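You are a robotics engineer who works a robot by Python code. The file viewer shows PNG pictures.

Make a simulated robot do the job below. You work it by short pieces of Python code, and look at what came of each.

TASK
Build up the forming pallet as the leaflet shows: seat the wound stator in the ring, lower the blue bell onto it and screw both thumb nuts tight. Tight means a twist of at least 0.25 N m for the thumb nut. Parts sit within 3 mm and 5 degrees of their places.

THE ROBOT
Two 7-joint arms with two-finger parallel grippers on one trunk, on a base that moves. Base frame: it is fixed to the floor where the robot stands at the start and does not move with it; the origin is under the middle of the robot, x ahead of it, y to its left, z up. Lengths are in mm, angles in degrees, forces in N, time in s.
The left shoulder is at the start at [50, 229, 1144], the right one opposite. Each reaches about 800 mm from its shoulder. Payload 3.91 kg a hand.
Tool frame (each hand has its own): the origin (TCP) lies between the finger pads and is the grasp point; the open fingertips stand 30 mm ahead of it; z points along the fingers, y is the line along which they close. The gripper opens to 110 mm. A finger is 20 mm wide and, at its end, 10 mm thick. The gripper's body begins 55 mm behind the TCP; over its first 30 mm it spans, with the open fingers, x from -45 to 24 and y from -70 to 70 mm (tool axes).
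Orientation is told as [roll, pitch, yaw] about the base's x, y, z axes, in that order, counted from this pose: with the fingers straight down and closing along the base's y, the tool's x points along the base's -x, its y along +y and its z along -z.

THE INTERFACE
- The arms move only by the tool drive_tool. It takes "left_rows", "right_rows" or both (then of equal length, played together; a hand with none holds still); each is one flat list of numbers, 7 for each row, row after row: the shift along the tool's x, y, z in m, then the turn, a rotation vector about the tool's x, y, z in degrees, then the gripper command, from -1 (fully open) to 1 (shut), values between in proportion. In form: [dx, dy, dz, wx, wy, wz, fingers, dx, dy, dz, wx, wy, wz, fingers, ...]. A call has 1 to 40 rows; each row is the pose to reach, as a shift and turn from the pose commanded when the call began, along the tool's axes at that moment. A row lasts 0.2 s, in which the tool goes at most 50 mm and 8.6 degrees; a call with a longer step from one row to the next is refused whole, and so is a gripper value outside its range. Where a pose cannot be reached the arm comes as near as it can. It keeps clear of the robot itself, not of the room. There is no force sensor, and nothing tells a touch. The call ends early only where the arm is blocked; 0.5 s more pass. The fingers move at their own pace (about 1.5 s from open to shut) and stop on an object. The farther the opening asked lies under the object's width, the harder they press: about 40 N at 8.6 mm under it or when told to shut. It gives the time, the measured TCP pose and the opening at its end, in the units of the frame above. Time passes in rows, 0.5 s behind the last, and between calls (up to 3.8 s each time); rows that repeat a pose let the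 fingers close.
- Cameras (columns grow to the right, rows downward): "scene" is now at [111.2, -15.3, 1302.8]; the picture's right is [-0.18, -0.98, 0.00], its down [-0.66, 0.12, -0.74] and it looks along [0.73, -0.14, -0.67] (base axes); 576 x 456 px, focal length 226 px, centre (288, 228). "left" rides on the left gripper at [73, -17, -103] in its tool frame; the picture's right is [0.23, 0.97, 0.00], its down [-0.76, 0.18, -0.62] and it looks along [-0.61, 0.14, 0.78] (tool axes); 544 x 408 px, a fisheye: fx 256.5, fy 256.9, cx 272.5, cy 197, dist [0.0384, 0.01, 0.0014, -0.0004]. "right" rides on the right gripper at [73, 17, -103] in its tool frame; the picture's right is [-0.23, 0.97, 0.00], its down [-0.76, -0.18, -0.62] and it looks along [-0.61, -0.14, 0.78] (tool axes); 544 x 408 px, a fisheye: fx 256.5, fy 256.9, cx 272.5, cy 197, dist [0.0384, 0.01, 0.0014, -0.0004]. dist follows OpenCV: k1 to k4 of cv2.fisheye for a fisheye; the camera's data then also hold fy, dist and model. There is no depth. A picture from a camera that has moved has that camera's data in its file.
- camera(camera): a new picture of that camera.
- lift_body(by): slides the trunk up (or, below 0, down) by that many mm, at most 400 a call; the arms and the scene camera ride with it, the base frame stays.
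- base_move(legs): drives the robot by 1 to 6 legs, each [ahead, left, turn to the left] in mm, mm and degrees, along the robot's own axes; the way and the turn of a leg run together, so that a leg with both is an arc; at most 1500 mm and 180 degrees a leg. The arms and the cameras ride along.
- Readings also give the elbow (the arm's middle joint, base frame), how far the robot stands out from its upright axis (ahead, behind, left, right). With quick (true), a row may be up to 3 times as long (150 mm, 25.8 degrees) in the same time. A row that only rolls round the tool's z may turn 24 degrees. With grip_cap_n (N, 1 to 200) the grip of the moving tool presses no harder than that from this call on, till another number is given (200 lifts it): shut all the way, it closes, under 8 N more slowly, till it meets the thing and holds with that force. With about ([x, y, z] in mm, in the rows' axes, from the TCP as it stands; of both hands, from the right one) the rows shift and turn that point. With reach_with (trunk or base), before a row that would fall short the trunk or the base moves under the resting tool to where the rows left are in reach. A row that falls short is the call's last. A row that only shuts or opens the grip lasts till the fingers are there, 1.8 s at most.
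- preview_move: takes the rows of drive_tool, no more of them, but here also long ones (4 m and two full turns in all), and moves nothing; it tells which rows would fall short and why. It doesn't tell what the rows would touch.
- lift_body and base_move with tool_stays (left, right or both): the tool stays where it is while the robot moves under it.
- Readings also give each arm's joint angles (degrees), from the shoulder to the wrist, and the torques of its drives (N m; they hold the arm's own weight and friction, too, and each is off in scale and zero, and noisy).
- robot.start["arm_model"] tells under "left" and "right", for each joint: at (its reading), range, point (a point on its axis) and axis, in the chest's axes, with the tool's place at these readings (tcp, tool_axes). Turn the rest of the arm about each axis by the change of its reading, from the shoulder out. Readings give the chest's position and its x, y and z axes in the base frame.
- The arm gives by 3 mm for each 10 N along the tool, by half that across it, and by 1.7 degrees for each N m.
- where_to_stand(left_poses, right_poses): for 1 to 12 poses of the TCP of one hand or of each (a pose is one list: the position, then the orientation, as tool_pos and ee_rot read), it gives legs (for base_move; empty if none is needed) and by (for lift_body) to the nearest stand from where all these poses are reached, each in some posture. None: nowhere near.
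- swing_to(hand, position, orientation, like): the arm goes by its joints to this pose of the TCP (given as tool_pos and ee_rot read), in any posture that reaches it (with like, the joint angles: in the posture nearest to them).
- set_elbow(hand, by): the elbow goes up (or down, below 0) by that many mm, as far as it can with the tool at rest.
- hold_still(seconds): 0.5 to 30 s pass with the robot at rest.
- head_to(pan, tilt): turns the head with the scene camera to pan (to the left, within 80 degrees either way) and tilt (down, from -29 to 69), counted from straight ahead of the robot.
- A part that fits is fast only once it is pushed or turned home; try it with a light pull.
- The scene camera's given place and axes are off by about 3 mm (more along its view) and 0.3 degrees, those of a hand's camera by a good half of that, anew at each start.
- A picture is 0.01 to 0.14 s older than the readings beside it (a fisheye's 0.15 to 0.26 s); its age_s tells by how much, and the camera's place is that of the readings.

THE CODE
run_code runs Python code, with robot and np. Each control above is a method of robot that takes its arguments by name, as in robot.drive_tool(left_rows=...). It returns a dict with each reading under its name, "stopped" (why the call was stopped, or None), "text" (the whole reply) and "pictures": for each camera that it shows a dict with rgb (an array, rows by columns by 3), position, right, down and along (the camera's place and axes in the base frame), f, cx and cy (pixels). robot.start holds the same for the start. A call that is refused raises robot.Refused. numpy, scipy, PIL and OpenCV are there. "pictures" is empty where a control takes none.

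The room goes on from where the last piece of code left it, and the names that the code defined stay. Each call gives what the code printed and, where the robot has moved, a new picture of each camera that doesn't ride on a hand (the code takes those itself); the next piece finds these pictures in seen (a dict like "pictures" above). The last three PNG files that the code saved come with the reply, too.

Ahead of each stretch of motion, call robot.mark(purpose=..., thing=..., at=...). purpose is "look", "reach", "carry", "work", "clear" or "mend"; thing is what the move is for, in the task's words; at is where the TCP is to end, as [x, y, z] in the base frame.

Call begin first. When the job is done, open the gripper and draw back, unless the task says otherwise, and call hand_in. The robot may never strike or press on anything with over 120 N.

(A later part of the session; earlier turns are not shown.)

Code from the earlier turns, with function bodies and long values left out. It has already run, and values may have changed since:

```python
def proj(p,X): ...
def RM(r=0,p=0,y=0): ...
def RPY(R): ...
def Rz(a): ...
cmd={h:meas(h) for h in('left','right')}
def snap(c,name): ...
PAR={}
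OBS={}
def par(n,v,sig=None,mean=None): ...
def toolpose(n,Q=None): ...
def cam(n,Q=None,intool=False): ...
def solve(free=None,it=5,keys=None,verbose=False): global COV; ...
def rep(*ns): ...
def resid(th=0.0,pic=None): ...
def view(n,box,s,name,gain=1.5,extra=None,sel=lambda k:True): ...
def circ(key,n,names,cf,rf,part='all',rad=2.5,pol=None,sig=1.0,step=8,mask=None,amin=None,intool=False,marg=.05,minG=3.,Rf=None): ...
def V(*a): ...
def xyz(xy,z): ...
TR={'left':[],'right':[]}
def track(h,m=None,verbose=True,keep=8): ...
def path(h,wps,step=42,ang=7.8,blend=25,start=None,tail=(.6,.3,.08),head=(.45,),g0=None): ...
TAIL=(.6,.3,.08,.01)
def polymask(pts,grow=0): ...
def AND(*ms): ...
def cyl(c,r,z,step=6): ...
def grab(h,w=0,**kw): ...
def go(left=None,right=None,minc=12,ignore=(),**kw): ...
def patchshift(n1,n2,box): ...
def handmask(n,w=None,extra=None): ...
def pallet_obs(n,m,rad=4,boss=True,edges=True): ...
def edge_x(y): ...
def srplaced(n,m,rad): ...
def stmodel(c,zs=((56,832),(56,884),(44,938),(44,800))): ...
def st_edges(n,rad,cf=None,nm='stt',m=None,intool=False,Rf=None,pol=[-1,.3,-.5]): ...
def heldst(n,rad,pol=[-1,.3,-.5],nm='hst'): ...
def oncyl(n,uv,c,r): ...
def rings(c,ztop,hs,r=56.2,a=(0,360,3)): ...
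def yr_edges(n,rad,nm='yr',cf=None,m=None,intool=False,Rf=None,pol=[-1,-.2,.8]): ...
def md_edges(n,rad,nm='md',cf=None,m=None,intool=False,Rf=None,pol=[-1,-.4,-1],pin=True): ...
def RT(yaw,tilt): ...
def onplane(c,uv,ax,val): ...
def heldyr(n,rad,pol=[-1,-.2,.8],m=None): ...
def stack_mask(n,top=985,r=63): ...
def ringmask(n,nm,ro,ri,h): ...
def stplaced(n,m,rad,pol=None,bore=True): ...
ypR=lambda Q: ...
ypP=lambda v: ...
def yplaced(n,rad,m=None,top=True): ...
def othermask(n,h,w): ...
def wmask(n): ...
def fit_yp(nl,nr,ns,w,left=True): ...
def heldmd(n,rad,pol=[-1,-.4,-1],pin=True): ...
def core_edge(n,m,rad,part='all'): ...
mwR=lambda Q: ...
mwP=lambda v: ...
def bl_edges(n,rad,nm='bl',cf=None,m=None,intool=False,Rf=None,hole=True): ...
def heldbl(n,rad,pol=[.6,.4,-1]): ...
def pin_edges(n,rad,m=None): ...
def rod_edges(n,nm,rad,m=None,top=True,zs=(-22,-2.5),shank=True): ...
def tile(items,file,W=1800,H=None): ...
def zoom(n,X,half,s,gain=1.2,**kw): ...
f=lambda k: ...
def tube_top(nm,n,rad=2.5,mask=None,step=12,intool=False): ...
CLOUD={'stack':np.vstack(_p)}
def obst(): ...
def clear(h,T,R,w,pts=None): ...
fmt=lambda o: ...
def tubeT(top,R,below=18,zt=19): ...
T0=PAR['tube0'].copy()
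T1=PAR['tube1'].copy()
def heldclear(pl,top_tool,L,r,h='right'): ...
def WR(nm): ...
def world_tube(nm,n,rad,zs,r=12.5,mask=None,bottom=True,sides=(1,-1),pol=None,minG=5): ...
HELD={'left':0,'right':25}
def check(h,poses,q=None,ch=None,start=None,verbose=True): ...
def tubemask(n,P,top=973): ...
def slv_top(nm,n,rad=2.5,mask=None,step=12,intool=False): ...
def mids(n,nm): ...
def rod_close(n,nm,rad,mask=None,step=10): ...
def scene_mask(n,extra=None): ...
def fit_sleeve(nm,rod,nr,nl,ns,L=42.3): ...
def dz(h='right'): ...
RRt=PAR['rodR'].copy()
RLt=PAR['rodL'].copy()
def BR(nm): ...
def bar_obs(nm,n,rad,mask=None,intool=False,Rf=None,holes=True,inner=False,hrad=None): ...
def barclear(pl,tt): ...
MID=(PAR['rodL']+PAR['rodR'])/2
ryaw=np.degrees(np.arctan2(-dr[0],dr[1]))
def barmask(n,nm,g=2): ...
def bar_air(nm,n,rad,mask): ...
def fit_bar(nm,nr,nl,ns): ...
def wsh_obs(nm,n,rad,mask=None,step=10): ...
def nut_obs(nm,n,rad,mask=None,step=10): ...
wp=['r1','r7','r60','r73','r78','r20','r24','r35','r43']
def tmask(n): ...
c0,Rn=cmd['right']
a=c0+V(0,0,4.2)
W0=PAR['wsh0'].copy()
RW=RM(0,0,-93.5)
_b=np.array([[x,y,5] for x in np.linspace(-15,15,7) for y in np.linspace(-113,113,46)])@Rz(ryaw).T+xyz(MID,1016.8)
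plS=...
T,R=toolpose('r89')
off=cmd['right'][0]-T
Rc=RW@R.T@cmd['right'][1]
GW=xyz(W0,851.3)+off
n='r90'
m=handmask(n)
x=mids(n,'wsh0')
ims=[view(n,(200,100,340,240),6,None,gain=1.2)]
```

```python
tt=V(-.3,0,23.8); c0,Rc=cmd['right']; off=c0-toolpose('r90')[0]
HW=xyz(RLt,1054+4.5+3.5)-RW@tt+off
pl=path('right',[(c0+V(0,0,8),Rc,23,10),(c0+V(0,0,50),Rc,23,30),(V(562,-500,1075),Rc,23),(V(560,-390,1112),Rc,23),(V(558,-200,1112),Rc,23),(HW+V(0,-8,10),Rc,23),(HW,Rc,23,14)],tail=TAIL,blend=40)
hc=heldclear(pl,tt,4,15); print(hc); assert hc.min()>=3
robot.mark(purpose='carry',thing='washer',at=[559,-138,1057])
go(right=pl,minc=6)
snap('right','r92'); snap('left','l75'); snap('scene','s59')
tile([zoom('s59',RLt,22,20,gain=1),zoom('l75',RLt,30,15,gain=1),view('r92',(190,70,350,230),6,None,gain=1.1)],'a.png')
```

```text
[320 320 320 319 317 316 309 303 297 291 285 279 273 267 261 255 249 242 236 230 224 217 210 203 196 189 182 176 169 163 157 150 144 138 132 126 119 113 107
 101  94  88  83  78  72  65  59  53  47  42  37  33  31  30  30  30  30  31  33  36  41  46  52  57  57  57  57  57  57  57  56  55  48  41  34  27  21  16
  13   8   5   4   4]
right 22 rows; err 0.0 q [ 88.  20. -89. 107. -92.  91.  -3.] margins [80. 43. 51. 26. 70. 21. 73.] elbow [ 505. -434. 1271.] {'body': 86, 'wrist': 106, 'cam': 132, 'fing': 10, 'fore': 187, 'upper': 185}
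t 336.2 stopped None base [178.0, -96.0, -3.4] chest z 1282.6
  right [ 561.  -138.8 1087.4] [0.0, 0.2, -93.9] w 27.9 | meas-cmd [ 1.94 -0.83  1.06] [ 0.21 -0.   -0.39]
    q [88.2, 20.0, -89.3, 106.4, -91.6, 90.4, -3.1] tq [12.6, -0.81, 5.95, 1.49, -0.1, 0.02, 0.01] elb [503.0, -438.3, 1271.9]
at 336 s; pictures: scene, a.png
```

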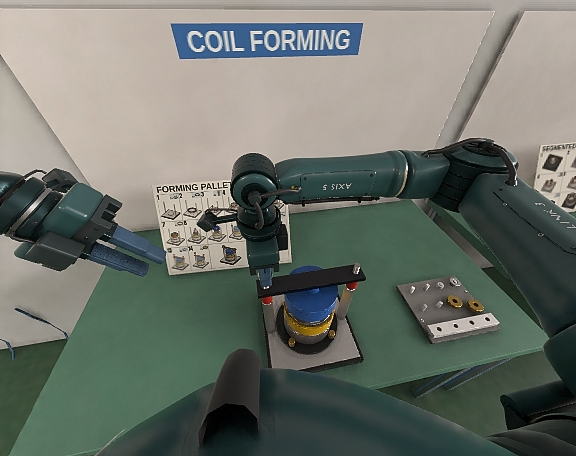

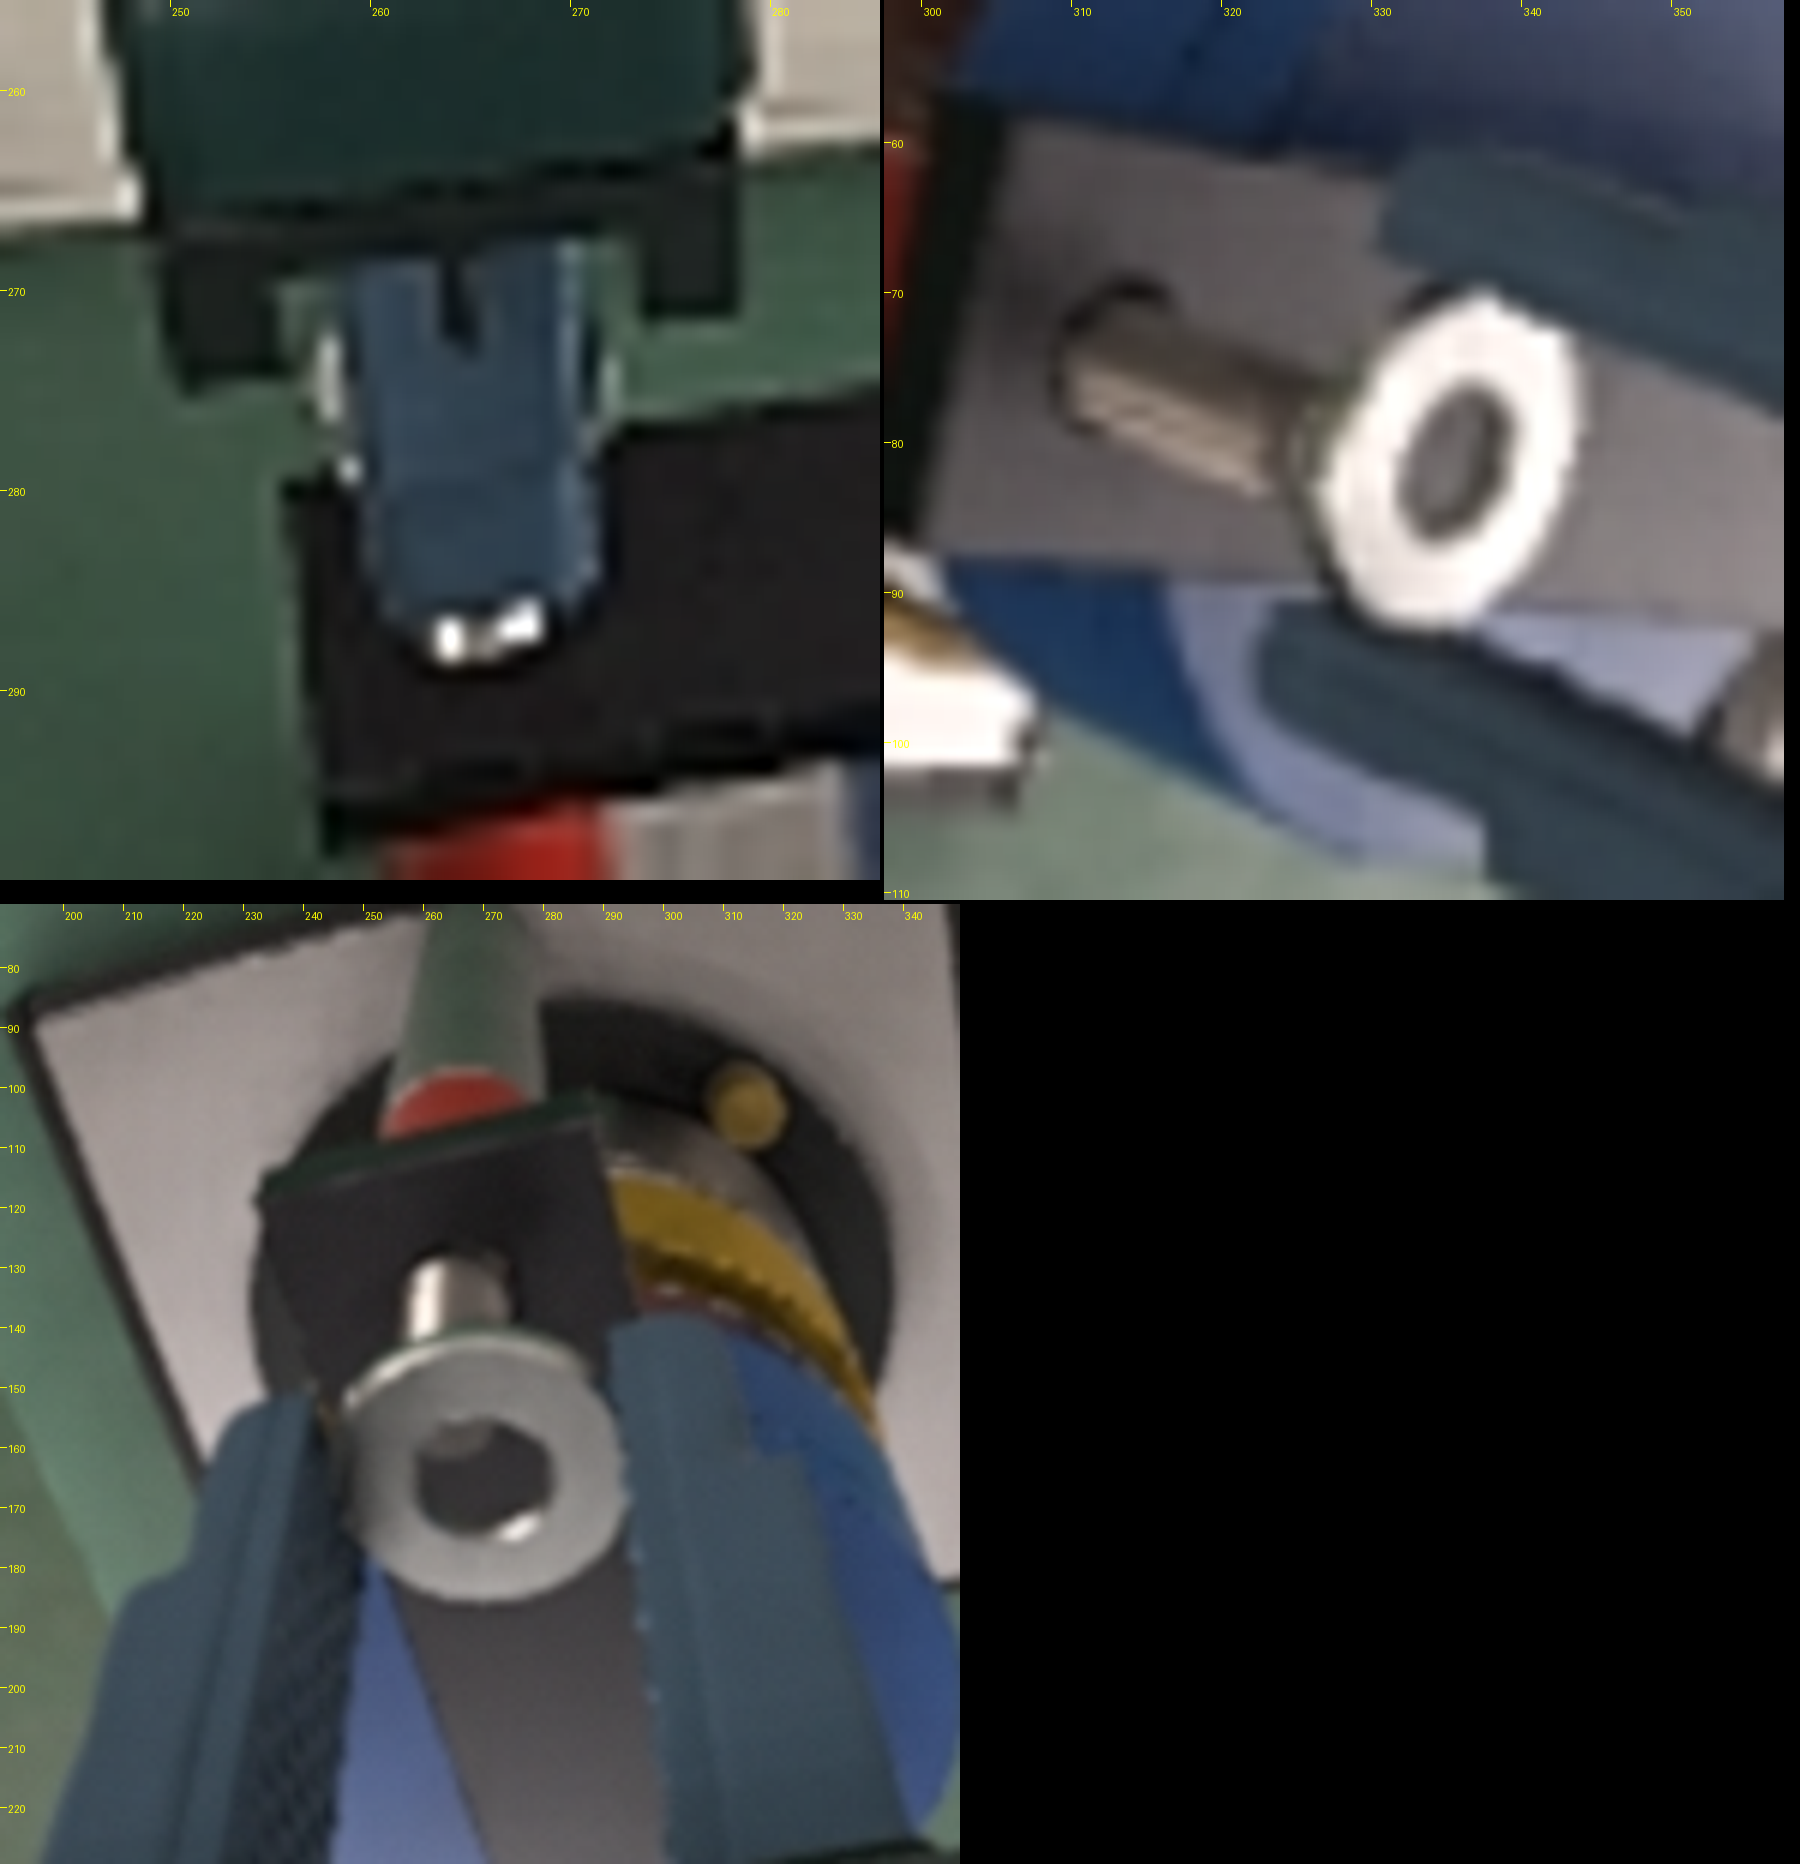

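```python
par('bfin',[*xyz(MID,1016.8),0,0,ryaw],[1,1,1,.3,.3,.3])
def rodring(P,zs=(1,14,27)): return np.vstack([cyl(P,6,P[2]-z,20) for z in zs])
def fit_washer(nm,rod,nr,nl,ns=None):
    T,R=toolpose(nr); par(nm,[*(T+R@tt),0,0],[1.5,1.5,.8,1.5,1.5]); C=lambda Q:Q[nm][:3]
    par(nm+'l',[14.9,6.8],[.5,.5]); par(nm+'r',[14.6,6.8],[.3,.3])
    for rad in(3,2,2):
        ex=np.vstack([cyl((0,0),15,z,20) for z in(23,29)])
        pallet_obs(nr,AND(scene_mask(nr,ex),barmask(nr,'bfin')),rad,boss=False)
        pallet_obs(nl,AND(scene_mask(nl),othermask(nl,'right',28),barmask(nl,'bfin')),rad,boss=False)
        fm=AND(*[polymask(proj(cam(nr,intool=True),np.array([[x,s*(14+y),z] for x in(-10,10) for y,z in((0,24),(10,24),(17,2),(17,-50),(0,-50))])),2) for s in(1,-1)])
        circ((nm,'o'),nr,[nm,nm+'r'],C,lambda Q:Q[nm+'r'][0],'away',rad,pol=[-1,-1,-1],step=8,minG=8,Rf=WR(nm),mask=fm)
        circ((nm,'i'),nr,[nm,nm+'r'],C,lambda Q:Q[nm+'r'][1],'all',rad,pol=[1,1,1],step=12,minG=8,Rf=WR(nm))
        circ((nm,'o'),nl,[nm,nm+'l'],C,lambda Q:Q[nm+'l'][0],'all',rad,pol=[-1,-1,-1],step=10,minG=8,Rf=WR(nm))
        circ((nm,'i'),nl,[nm,nm+'l'],C,lambda Q:Q[nm+'l'][1],'all',min(rad,2),pol=[1,1,1],step=15,minG=8,Rf=WR(nm))
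        solve([nm,nm+'l',nm+'r','n_'+nr,'n_'+nl])
    rep(nm,nm+'l',nm+'r','n_'+nr); print('top - rod',PAR[nm][:3]-PAR[rod]); T,R=toolpose(nr); print('kin',T+R@tt-PAR[rod],RPY(R),'in tool',R.T@(PAR[nm][:3]-T))
    P=PAR[rod]
    tile([zoom(nl,P,30,15,gain=1,extra=rodring(P,(27,))),zoom(nr,P,45,11,extra=rodring(P,(.5,27)),gain=1.2)],'a.png',W=1900)
fit_washer('wA','rodL','r92','l75')
```

```text
wA [ 561.03 -140.23 1064.21    0.17   -0.16] +- [0.29 0.56 0.61 1.1  1.17]
wAl [14.56  6.79] +- [0.29 0.28]
wAr [14.48  6.84] +- [0.23 0.14]
n_r92 [ 0.07 -1.14  0.37 -0.16 -0.06  0.  ] +- [0.25 0.28 0.34 0.06 0.06 0.07]
top - rod [ 2.11 -1.91 10.2 ]
kin [ 2.16 -2.02  9.45] [  0.08   0.02 -93.87] in tool [-0.19 -0.06 23.06]
at 336 s; pictures: a.png
```

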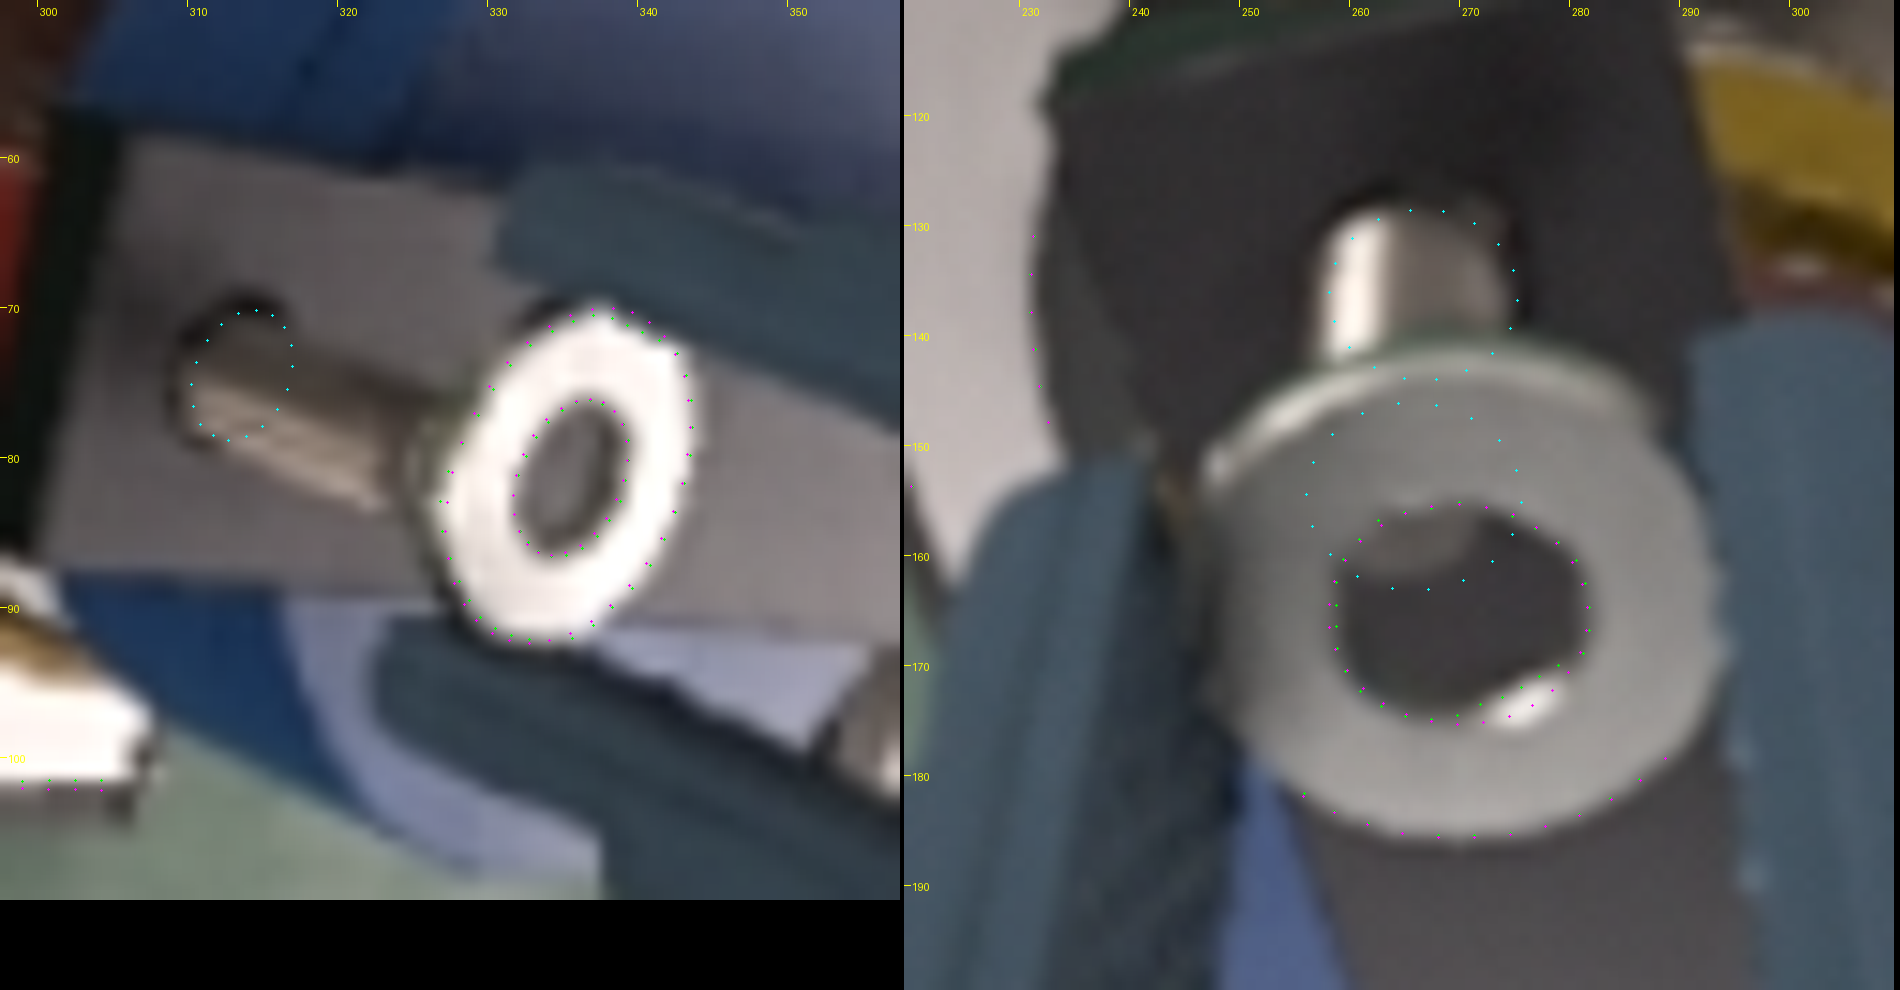

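```python
d0=dz(); c0,Rn=cmd['right']; Tn=c0+V(-2.55,2.05,0)
go(right=[(Tn-V(0,0,z),Rn,23) for z in(1,3,5.5,8,10.5,12)],minc=4)
print(dz()-d0); snap('right','r93'); snap('left','l76'); print(patchshift('r92','r93',(250,178,290,188)))
tile([zoom('l76',RLt,30,15,gain=1),view('r93',(220,110,320,200),10,None,gain=1.1)],'a.png',W=1910)
```

```text
right 6 rows; err 0.0 q [ 87.  19. -90. 107. -93.  90.  -3.] margins [ 82.  42.  57.  37.  71.  25. 169.] elbow [ 505. -432. 1268.] {'body': 74, 'wrist': 94, 'cam': 133, 'fing': 7, 'fore': 177, 'upper': 181}
t 337.6 stopped None base [178.0, -96.0, -3.4] chest z 1282.5
  right [ 558.8 -136.5 1074.8] [-0.1, 0.2, -93.9] w 27.9 | meas-cmd [ 2.29 -0.58  0.46] [ 0.21  0.1  -0.39]
    q [87.1, 19.6, -90.2, 106.5, -92.9, 89.5, -2.5] tq [12.47, -0.48, 5.85, 1.66, -0.23, -0.18, -0.04] elb [506.7, -435.0, 1267.1]
[0.49 0.09 0.28]
[ 0.49 -0.16]
at 338 s; pictures: scene, a.png
```

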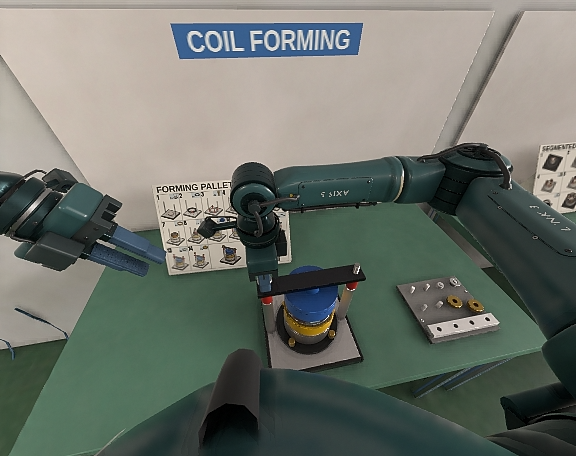

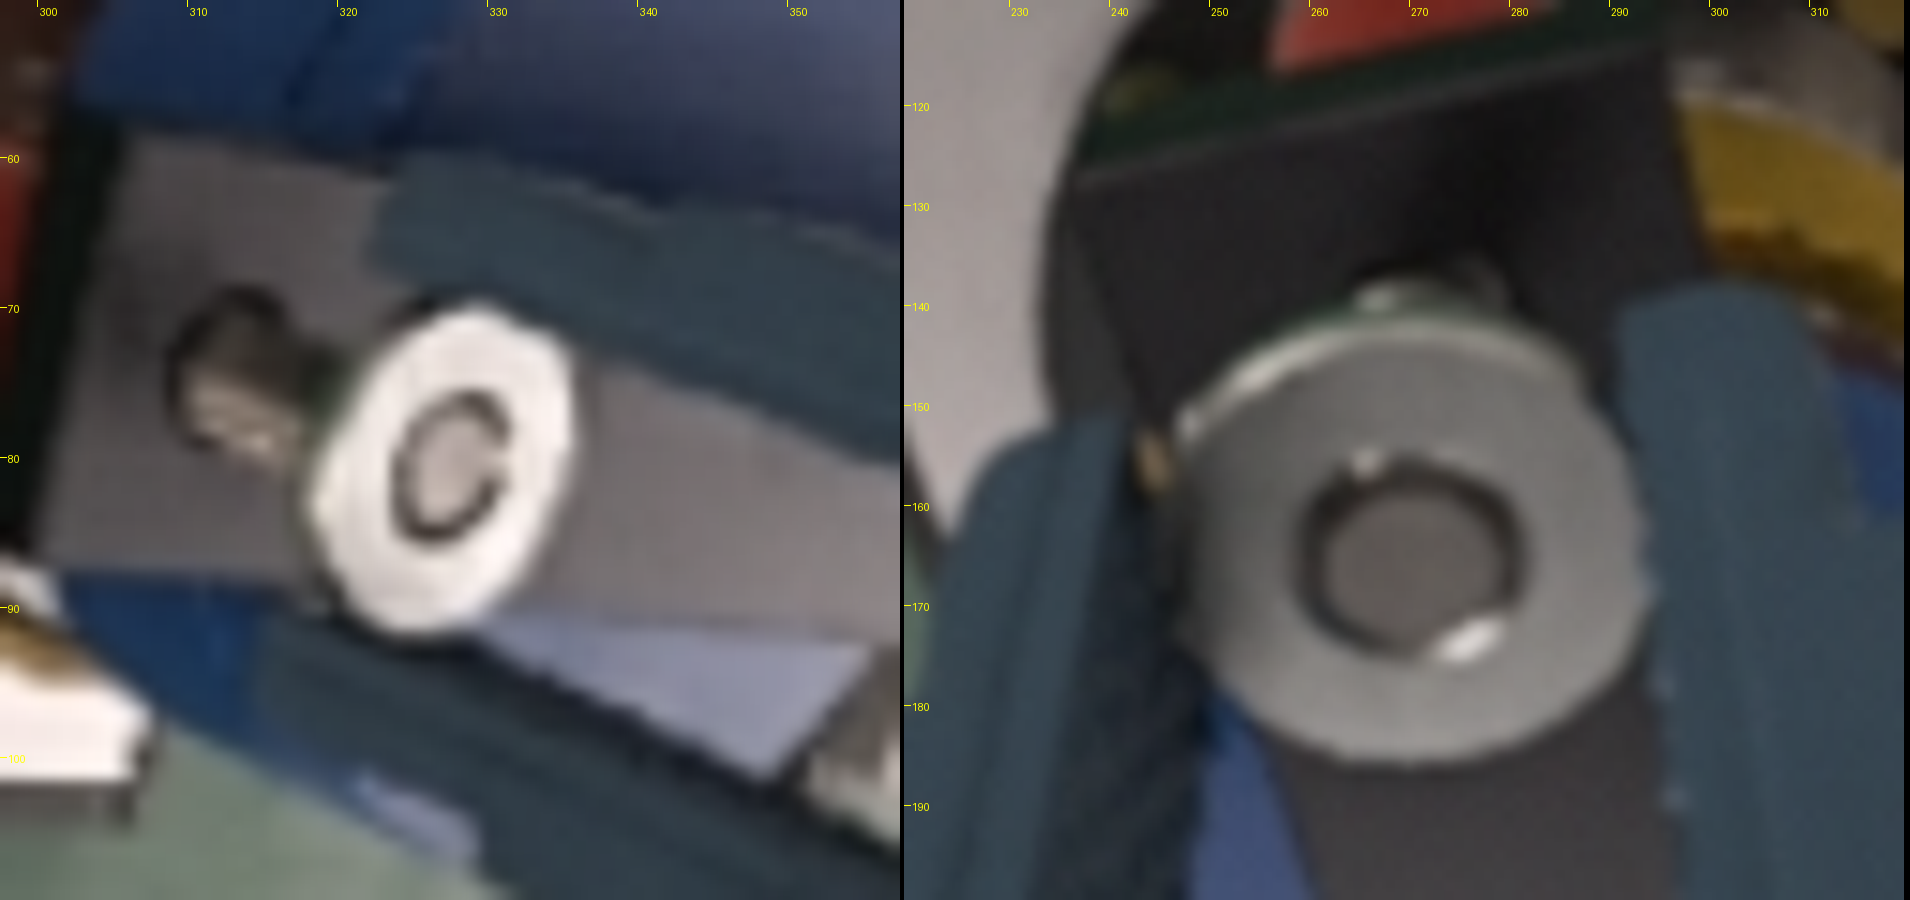

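```python
c0,Rn=cmd['right']
go(right=[(c0-V(0,0,z),Rn,23) for z in(5,11,15.5,17.6)],minc=-1)
robot.mark(purpose='clear',thing='washer',at=[559,-138,1100])
a=cmd['right'][0].copy(); HELD['right']=0
go(right=[(a,Rn,38)],minc=-1)
snap('right','r94'); snap('left','l77')
tile([zoom('l77',RLt-V(0,0,15),30,15,gain=1),view('r94',(220,110,320,210),9,None,gain=1.1)],'a.png',W=1910)
```

```text
right 4 rows; err 0.0 q [ 86.  19. -92. 106. -95.  88.  -3.] margins [ 83.  42.  55.  37.  69.  26. 169.] elbow [ 505. -432. 1259.] {'body': 56, 'wrist': 76, 'cam': 117, 'fing': 0, 'fore': 159, 'upper': 173}
t 338.6 stopped None base [178.0, -96.0, -3.4] chest z 1282.6
  right [ 558.9 -137.5 1059.3] [0.0, 0.3, -93.9] w 27.9 | meas-cmd [ 2.39 -1.58  2.56] [ 0.31 -0.01 -0.39]
    q [85.4, 19.6, -91.6, 106.3, -95.0, 88.0, -2.6] tq [11.51, -1.35, 5.09, 0.83, -0.25, -0.19, 0.01] elb [504.7, -432.9, 1260.2]
right 1 rows; err 0.0 q [ 85.  19. -92. 106. -95.  88.  -3.] margins [ 85.  42.  55.  38.  69.  27. 169.] elbow [ 504. -432. 1258.] {'body': 56, 'wrist': 76, 'cam': 117, 'fing': 0, 'fore': 159, 'upper': 173}
t 339.2 stopped None base [178.0, -96.0, -3.4] chest z 1282.6
  right [ 559.1 -137.8 1058. ] [0.1, 0.2, -93.9] w 37.7 | meas-cmd [ 2.59 -1.88  1.26] [ 0.2  -0.1  -0.39]
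    q [85.5, 19.5, -91.6, 106.2, -95.0, 88.0, -2.7] tq [11.79, -1.33, 4.83, 1.66, 0.22, 0.03, 0.0] elb [504.7, -432.9, 1260.2]
at 339 s; pictures: scene, a.png
```

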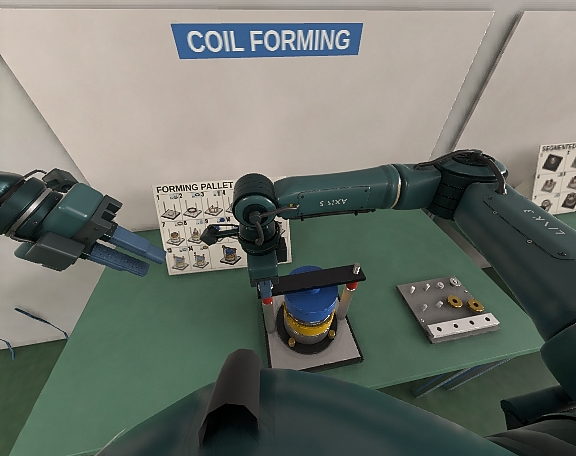

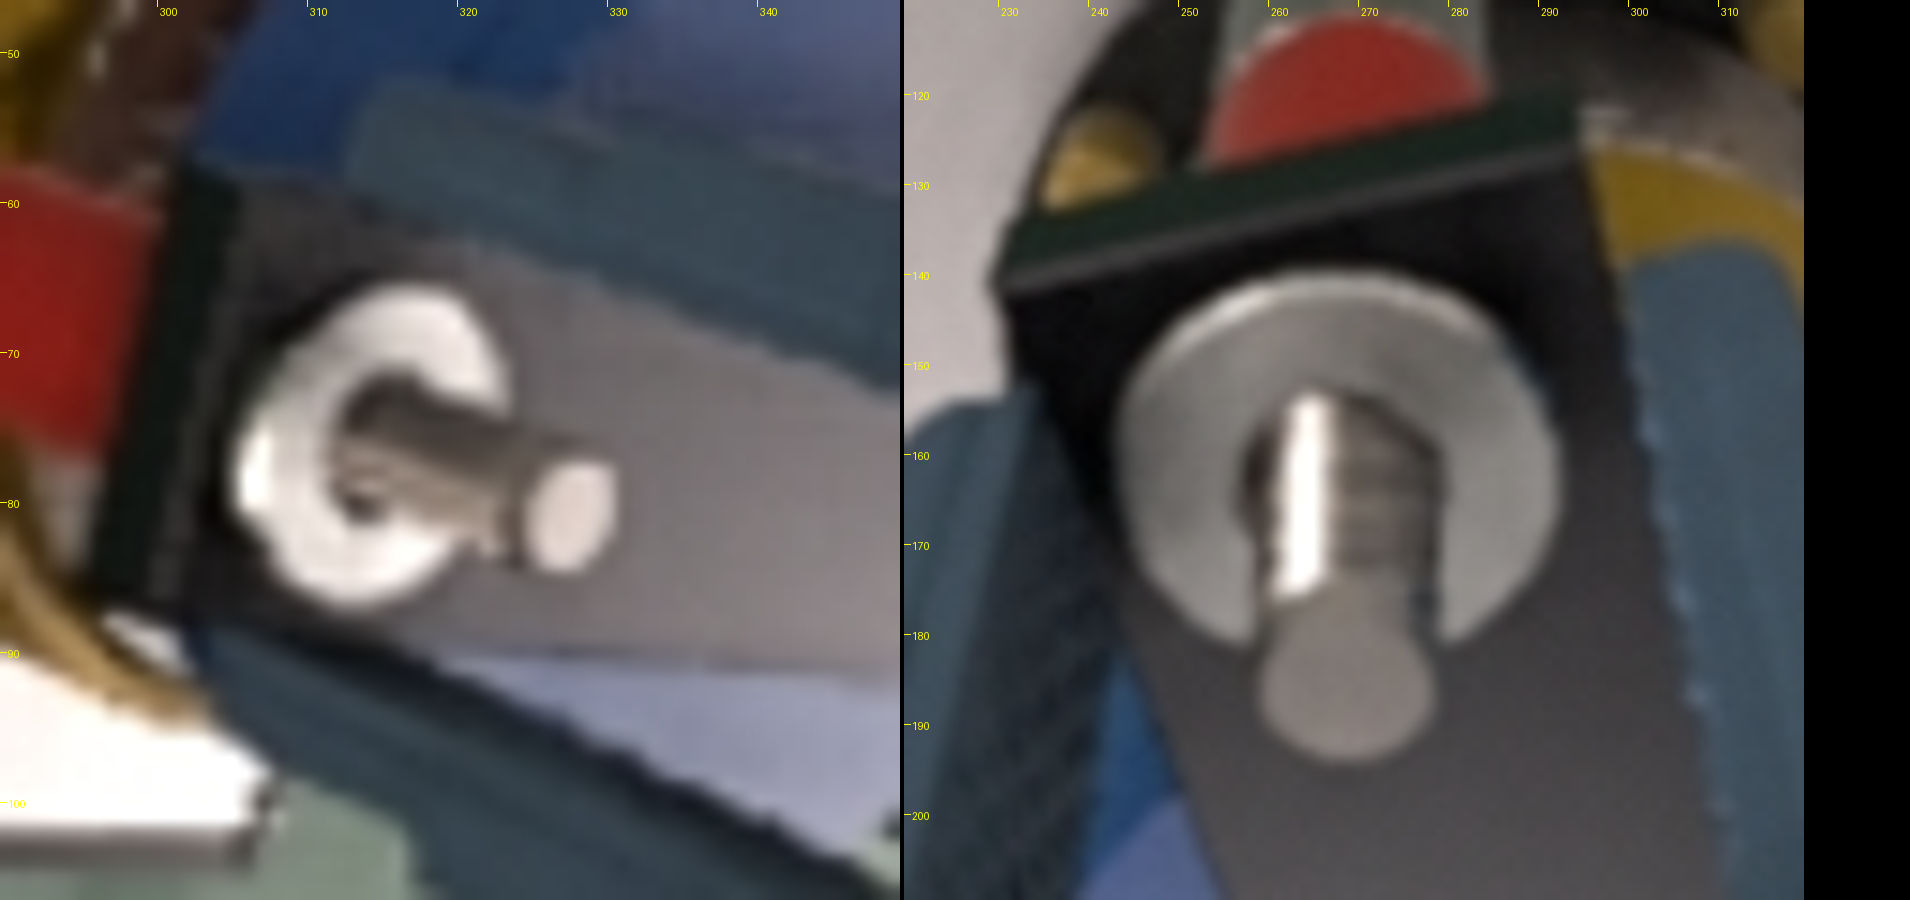

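```python
W1=PAR['wsh1'].copy(); GW=xyz(W1,851.5)
plS=path('right',[(xyz(a,1100),Rn,40,28),(V(558,-200,1112),RW,42),(V(556,-400,1112),RW,44),(V(560,-650,1010),RW,44),(GW+V(0,10,70),RW,44),(GW+V(0,0,24),RW,44,25)],tail=TAIL,blend=20)
print([min(clear('right',T,R,w).values()) for T,R,w in plS])
robot.mark(purpose='reach',thing='second washer',at=[float(v) for v in GW])
go(right=plS,minc=3)
TR['right']=[]; track('right')
n='r95'; snap('right',n); m=handmask(n)
for rad in(5,3,2):
    wsh_obs('wsh1',n,rad,m,step=8)
    for k in('nut0','nut1'): nut_obs(k,n,rad,m,step=8)
    solve(['n_'+n])
x=mids(n,'wsh1'); print('in tool',x); rep('n_'+n); resid(0,n)
view(n,(100,50,400,260),5,'a.png',gain=1.2); snap('left','l78'); snap('scene','s60')
assert abs(x[:2]).max()<4 and len(OBS[(('wsh1','o'),n)]['uv'])>35
T,R=toolpose(n); off=cmd['right'][0]-T; Rc=RW@R.T@cmd['right'][1]
GW=xyz(W1,852.0)+off
go(right=path('right',[(GW,Rc,38,12)],tail=TAIL))
n='r96'; snap('right',n); m=handmask(n)
for rad in(4,2):
    wsh_obs('wsh1',n,rad,m,step=8)
    for k in('nut0','nut1'): nut_obs(k,n,rad,m,step=8)
    solve(['n_'+n])
x=mids(n,'wsh1'); print('in tool',x,RPY(toolpose(n)[1])); resid(0,n)
ims=[view(n,(200,100,340,240),6,None,gain=1.2)]
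if abs(x[1])<1.4 and abs(x[0])<2.2 and 23<x[2]<26:
    w=grab('right',23); HELD['right']=29; snap('right','r97'); ims.append(view('r97',(200,100,340,240),6,None,gain=1.2))
tile(ims,'b.png')
```

```text
[12, 19, 39, 55, 55, 42, 30, 39, 68, 95, 127, 141, 159, 183, 207, 224, 242, 263, 271, 275, 277, 278, 278]
right 23 rows; err 0.0 q [  62.   64.  -95.   46.  -77.   60. -111.] margins [80. 42. 52. 25. 70. 22. 61.] elbow [ 330. -608. 1210.] {'body': 62, 'wrist': 82, 'cam': 123, 'fing': 6, 'fore': 165, 'upper': 175}
t 343.9 stopped None base [178.0, -96.0, -3.4] chest z 1284.1
  right [ 561.7 -734.9  875.7] [0.1, 0.1, -93.9] w 43.7 | meas-cmd [0.41 0.13 0.2 ] [ 0.09 -0.11 -0.4 ]
    q [61.2, 64.2, -93.3, 46.1, -77.6, 60.4, -110.7] tq [9.7, 6.11, 3.55, 0.07, -0.14, -0.01, 0.04] elb [327.2, -610.6, 1209.6]
track right [ 0.34  0.25  0.12  0.14 -0.12 -0.3 ] resid [0. 0. 0.] [-0.  0.  0.]
in tool [-0.18 -0.18 48.97]
n_r95 [-0.38 -0.14  0.17 -0.    0.01  0.01] +- [0.16 0.14 0.25 0.08 0.07 0.07]
(('wsh1', 'o'), 'r95') rms 0.47 med 0.30 n 45
(('wsh1', 'i'), 'r95') rms 0.49 med 0.09 n 23
(('nut0', 'o'), 'r95') rms 0.34 med 0.01 n 26
(('nut0', 'i'), 'r95') rms 0.47 med -0.33 n 23
(('nut1', 'o'), 'r95') rms 0.36 med -0.15 n 24
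(('nut1', 'i'), 'r95') rms 0.48 med -0.29 n 23
(('nut1', 'b'), 'r95') rms 0.23 med -0.25 n 5
right 6 rows; err 0.0 q [  58.   60.  -93.   40.  -75.   59. -114.] margins [109.  83.  54.  38.  87.  55.  58.] elbow [ 341. -599. 1194.] {'body': 353, 'wrist': 332, 'cam': 279, 'fing': 372, 'fore': 301, 'upper': 287}
t 345.6 stopped None base [178.0, -96.0, -3.4] chest z 1284.1
  right [ 560.8 -734.3  851. ] [0.1, 0.2, -93.3] w 38.2 | meas-cmd [-0.73  0.53 -0.65] [ 0.19 -0.11  0.2 ]
    q [57.9, 60.4, -92.4, 40.0, -75.4, 58.7, -114.3] tq [9.95, 5.97, 3.07, -0.27, -0.03, 0.08, 0.02] elb [341.7, -600.6, 1191.7]
in tool [-0.07 -0.1  24.72] [  0.15   0.23 -93.26]
(('wsh1', 'o'), 'r96') rms 0.79 med 0.25 n 43
(('wsh1', 'i'), 'r96') rms 0.60 med -0.05 n 23
(('nut0', 'o'), 'r96') rms 0.33 med -0.05 n 26
(('nut0', 'i'), 'r96') rms 0.75 med -0.52 n 22
(('nut1', 'o'), 'r96') rms 0.21 med -0.14 n 25
(('nut1', 'i'), 'r96') rms 0.72 med -0.48 n 23
(('nut1', 'b'), 'r96') rms 0.26 med -0.18 n 4
t 346.4 stopped None base [178.0, -96.0, -3.4] chest z 1284.1
  right [ 560.7 -734.3  850.9] [0.1, 0.2, -93.3] w 27.9 | meas-cmd [-0.83  0.53 -0.75] [ 0.19 -0.11  0.2 ]
    q [57.9, 60.4, -92.4, 40.0, -75.4, 58.7, -114.3] tq [9.79, 6.1, 3.07, -0.76, -0.02, 0.11, -0.06] elb [341.7, -600.6, 1191.7]
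at 346 s; pictures: scene, a.png, b.png
```

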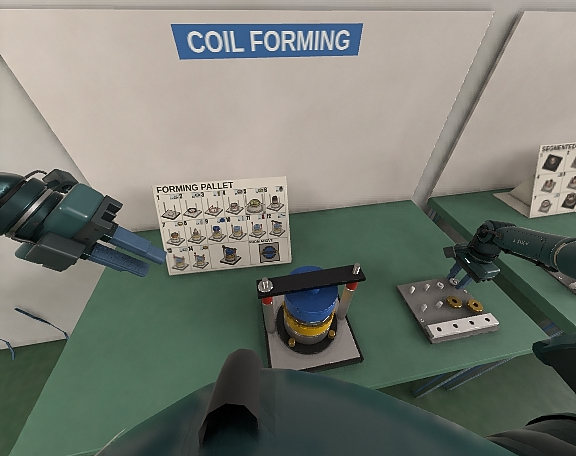

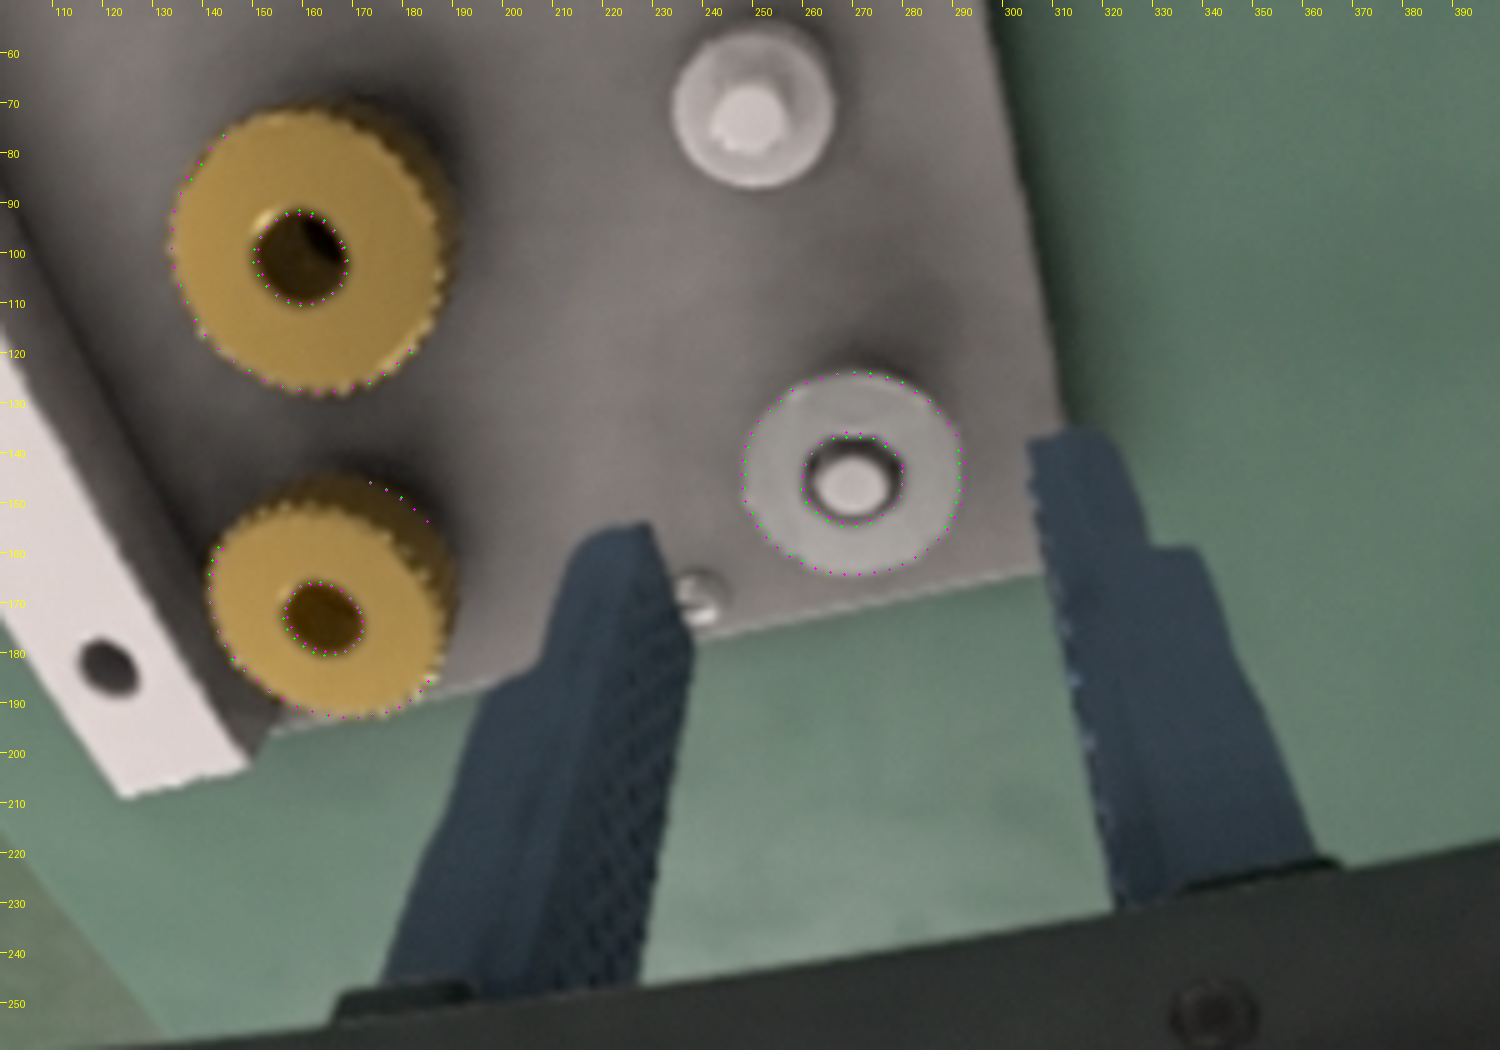

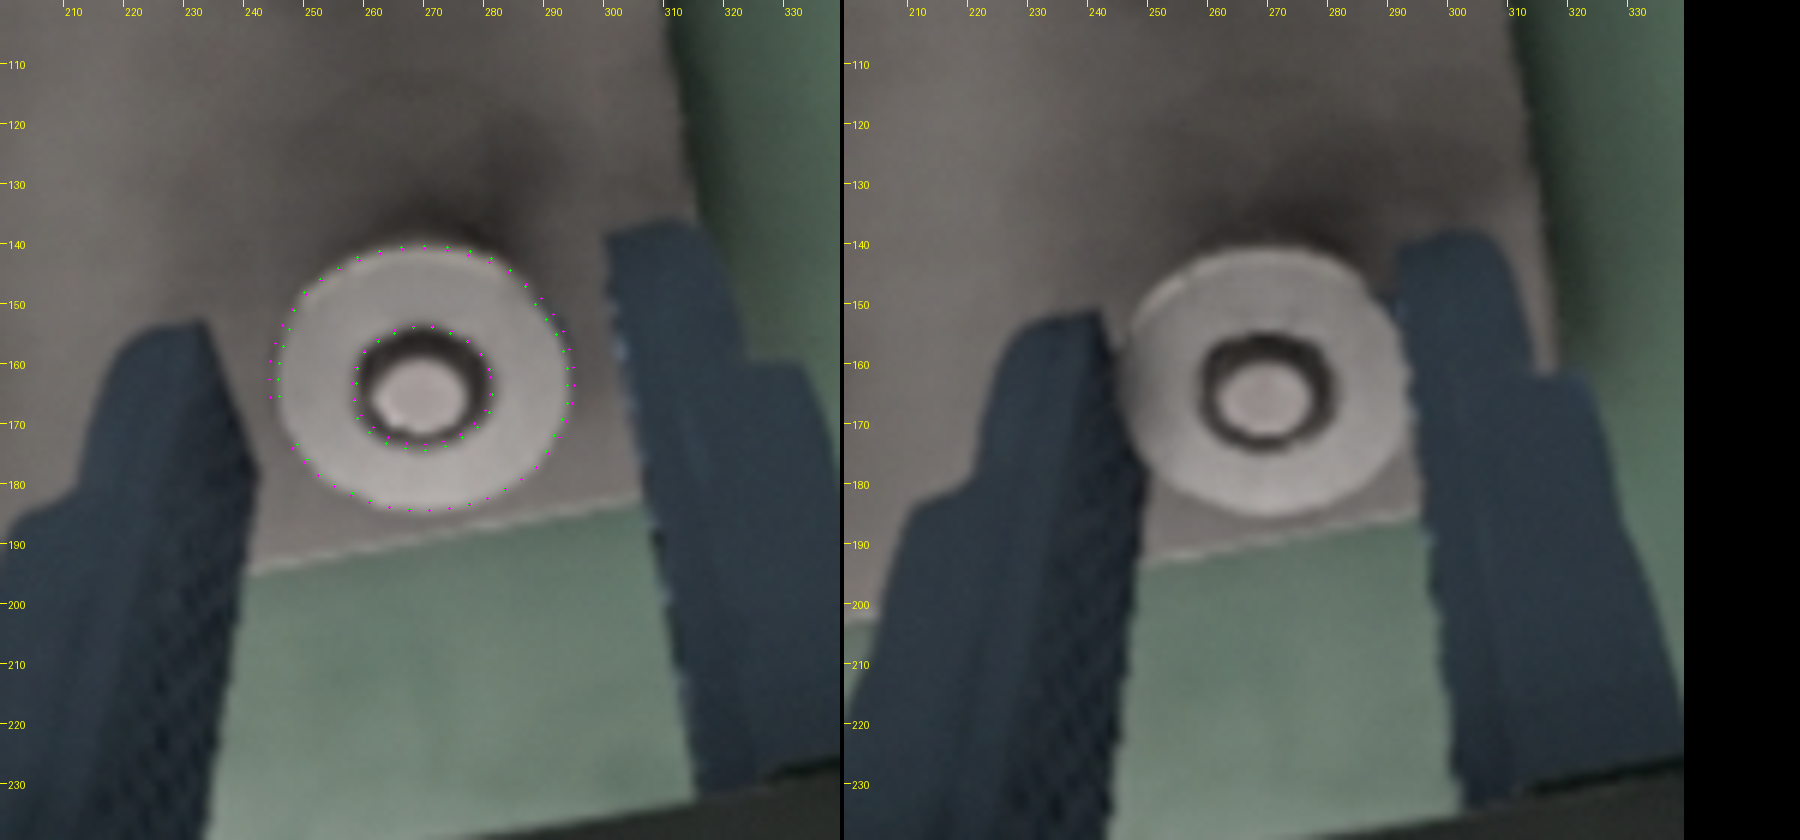

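```python
tt=V(-.3,0,24.3); c0,Rc=cmd['right']; off=c0-toolpose('r96')[0]
HW=xyz(RRt,1054+4+3.5)-RW@tt+off+V(-.5,.5,0)
pl=path('right',[(c0+V(0,0,8),Rc,23,10),(c0+V(0,0,50),Rc,23,30),(V(555,-520,1070),Rc,23),(V(549,-395,1108),Rc,23),(HW+V(0,-8,10),Rc,23),(HW,Rc,23,14)],tail=TAIL,blend=40)
hc=heldclear(pl,tt,4,15); print(hc); assert hc.min()>=3
robot.mark(purpose='carry',thing='second washer',at=[547,-338,1057])
go(right=pl,minc=6)
snap('right','r98'); snap('left','l79'); snap('scene','s61')
fit_washer('wB','rodR','r98','l79')
tile([zoom('s61',RRt,22,20,gain=1,extra=cyl(PAR['wB'],14.5,PAR['wB'][2],15)),view('r98',(100,0,444,260),3,None)],'b.png',W=1930)
```

```text
[370 370 370 368 366 365 358 351 344 337 330 324 317 311 304 298 291 284 278 271 265 258 250 243 236 228 221 214 207 200 193 186 180 173 166 159 152 145 139
 132 125 118 111 104  98  91  85  80  74  67  60  52  45  39  33  26  19  15  12   7   4   3   3]
right 18 rows; err 0.0 q [ 86.  57. -86. 121. -92.  91. -26.] margins [83. 67. 53. 23. 71. 22. 59.] elbow [ 384. -589. 1271.] {'body': 85, 'wrist': 105, 'cam': 131, 'fing': 10, 'fore': 188, 'upper': 290}
t 350.3 stopped None base [178.0, -96.0, -3.4] chest z 1283.7
  right [ 546.8 -338.2 1084.8] [-0.3, 0.1, -93.2] w 27.8 | meas-cmd [-0.03 -1.17 -0.93] [0.12 0.29 0.3 ]
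    q [87.2, 57.0, -88.5, 121.0, -91.4, 90.1, -26.1] tq [10.4, 0.27, 5.81, 1.36, -0.08, 0.04, 0.01] elb [383.3, -587.2, 1274.3]
wB [ 546.33 -338.77 1061.1     0.11    0.33] +- [0.33 0.54 0.54 1.12 1.19]
wBl [14.81  6.43] +- [0.38 0.4 ]
wBr [14.54  6.91] +- [0.22 0.14]
n_r98 [ 0.03 -0.32  0.08 -0.05 -0.02 -0.02] +- [0.28 0.31 0.36 0.07 0.06 0.08]
top - rod [-0.78 -0.71  7.08]
kin [-0.72 -0.72  6.53] [ -0.29   0.06 -93.23] in tool [-0.29 -0.06 23.75]
at 350 s; pictures: scene, a.png, b.png
```

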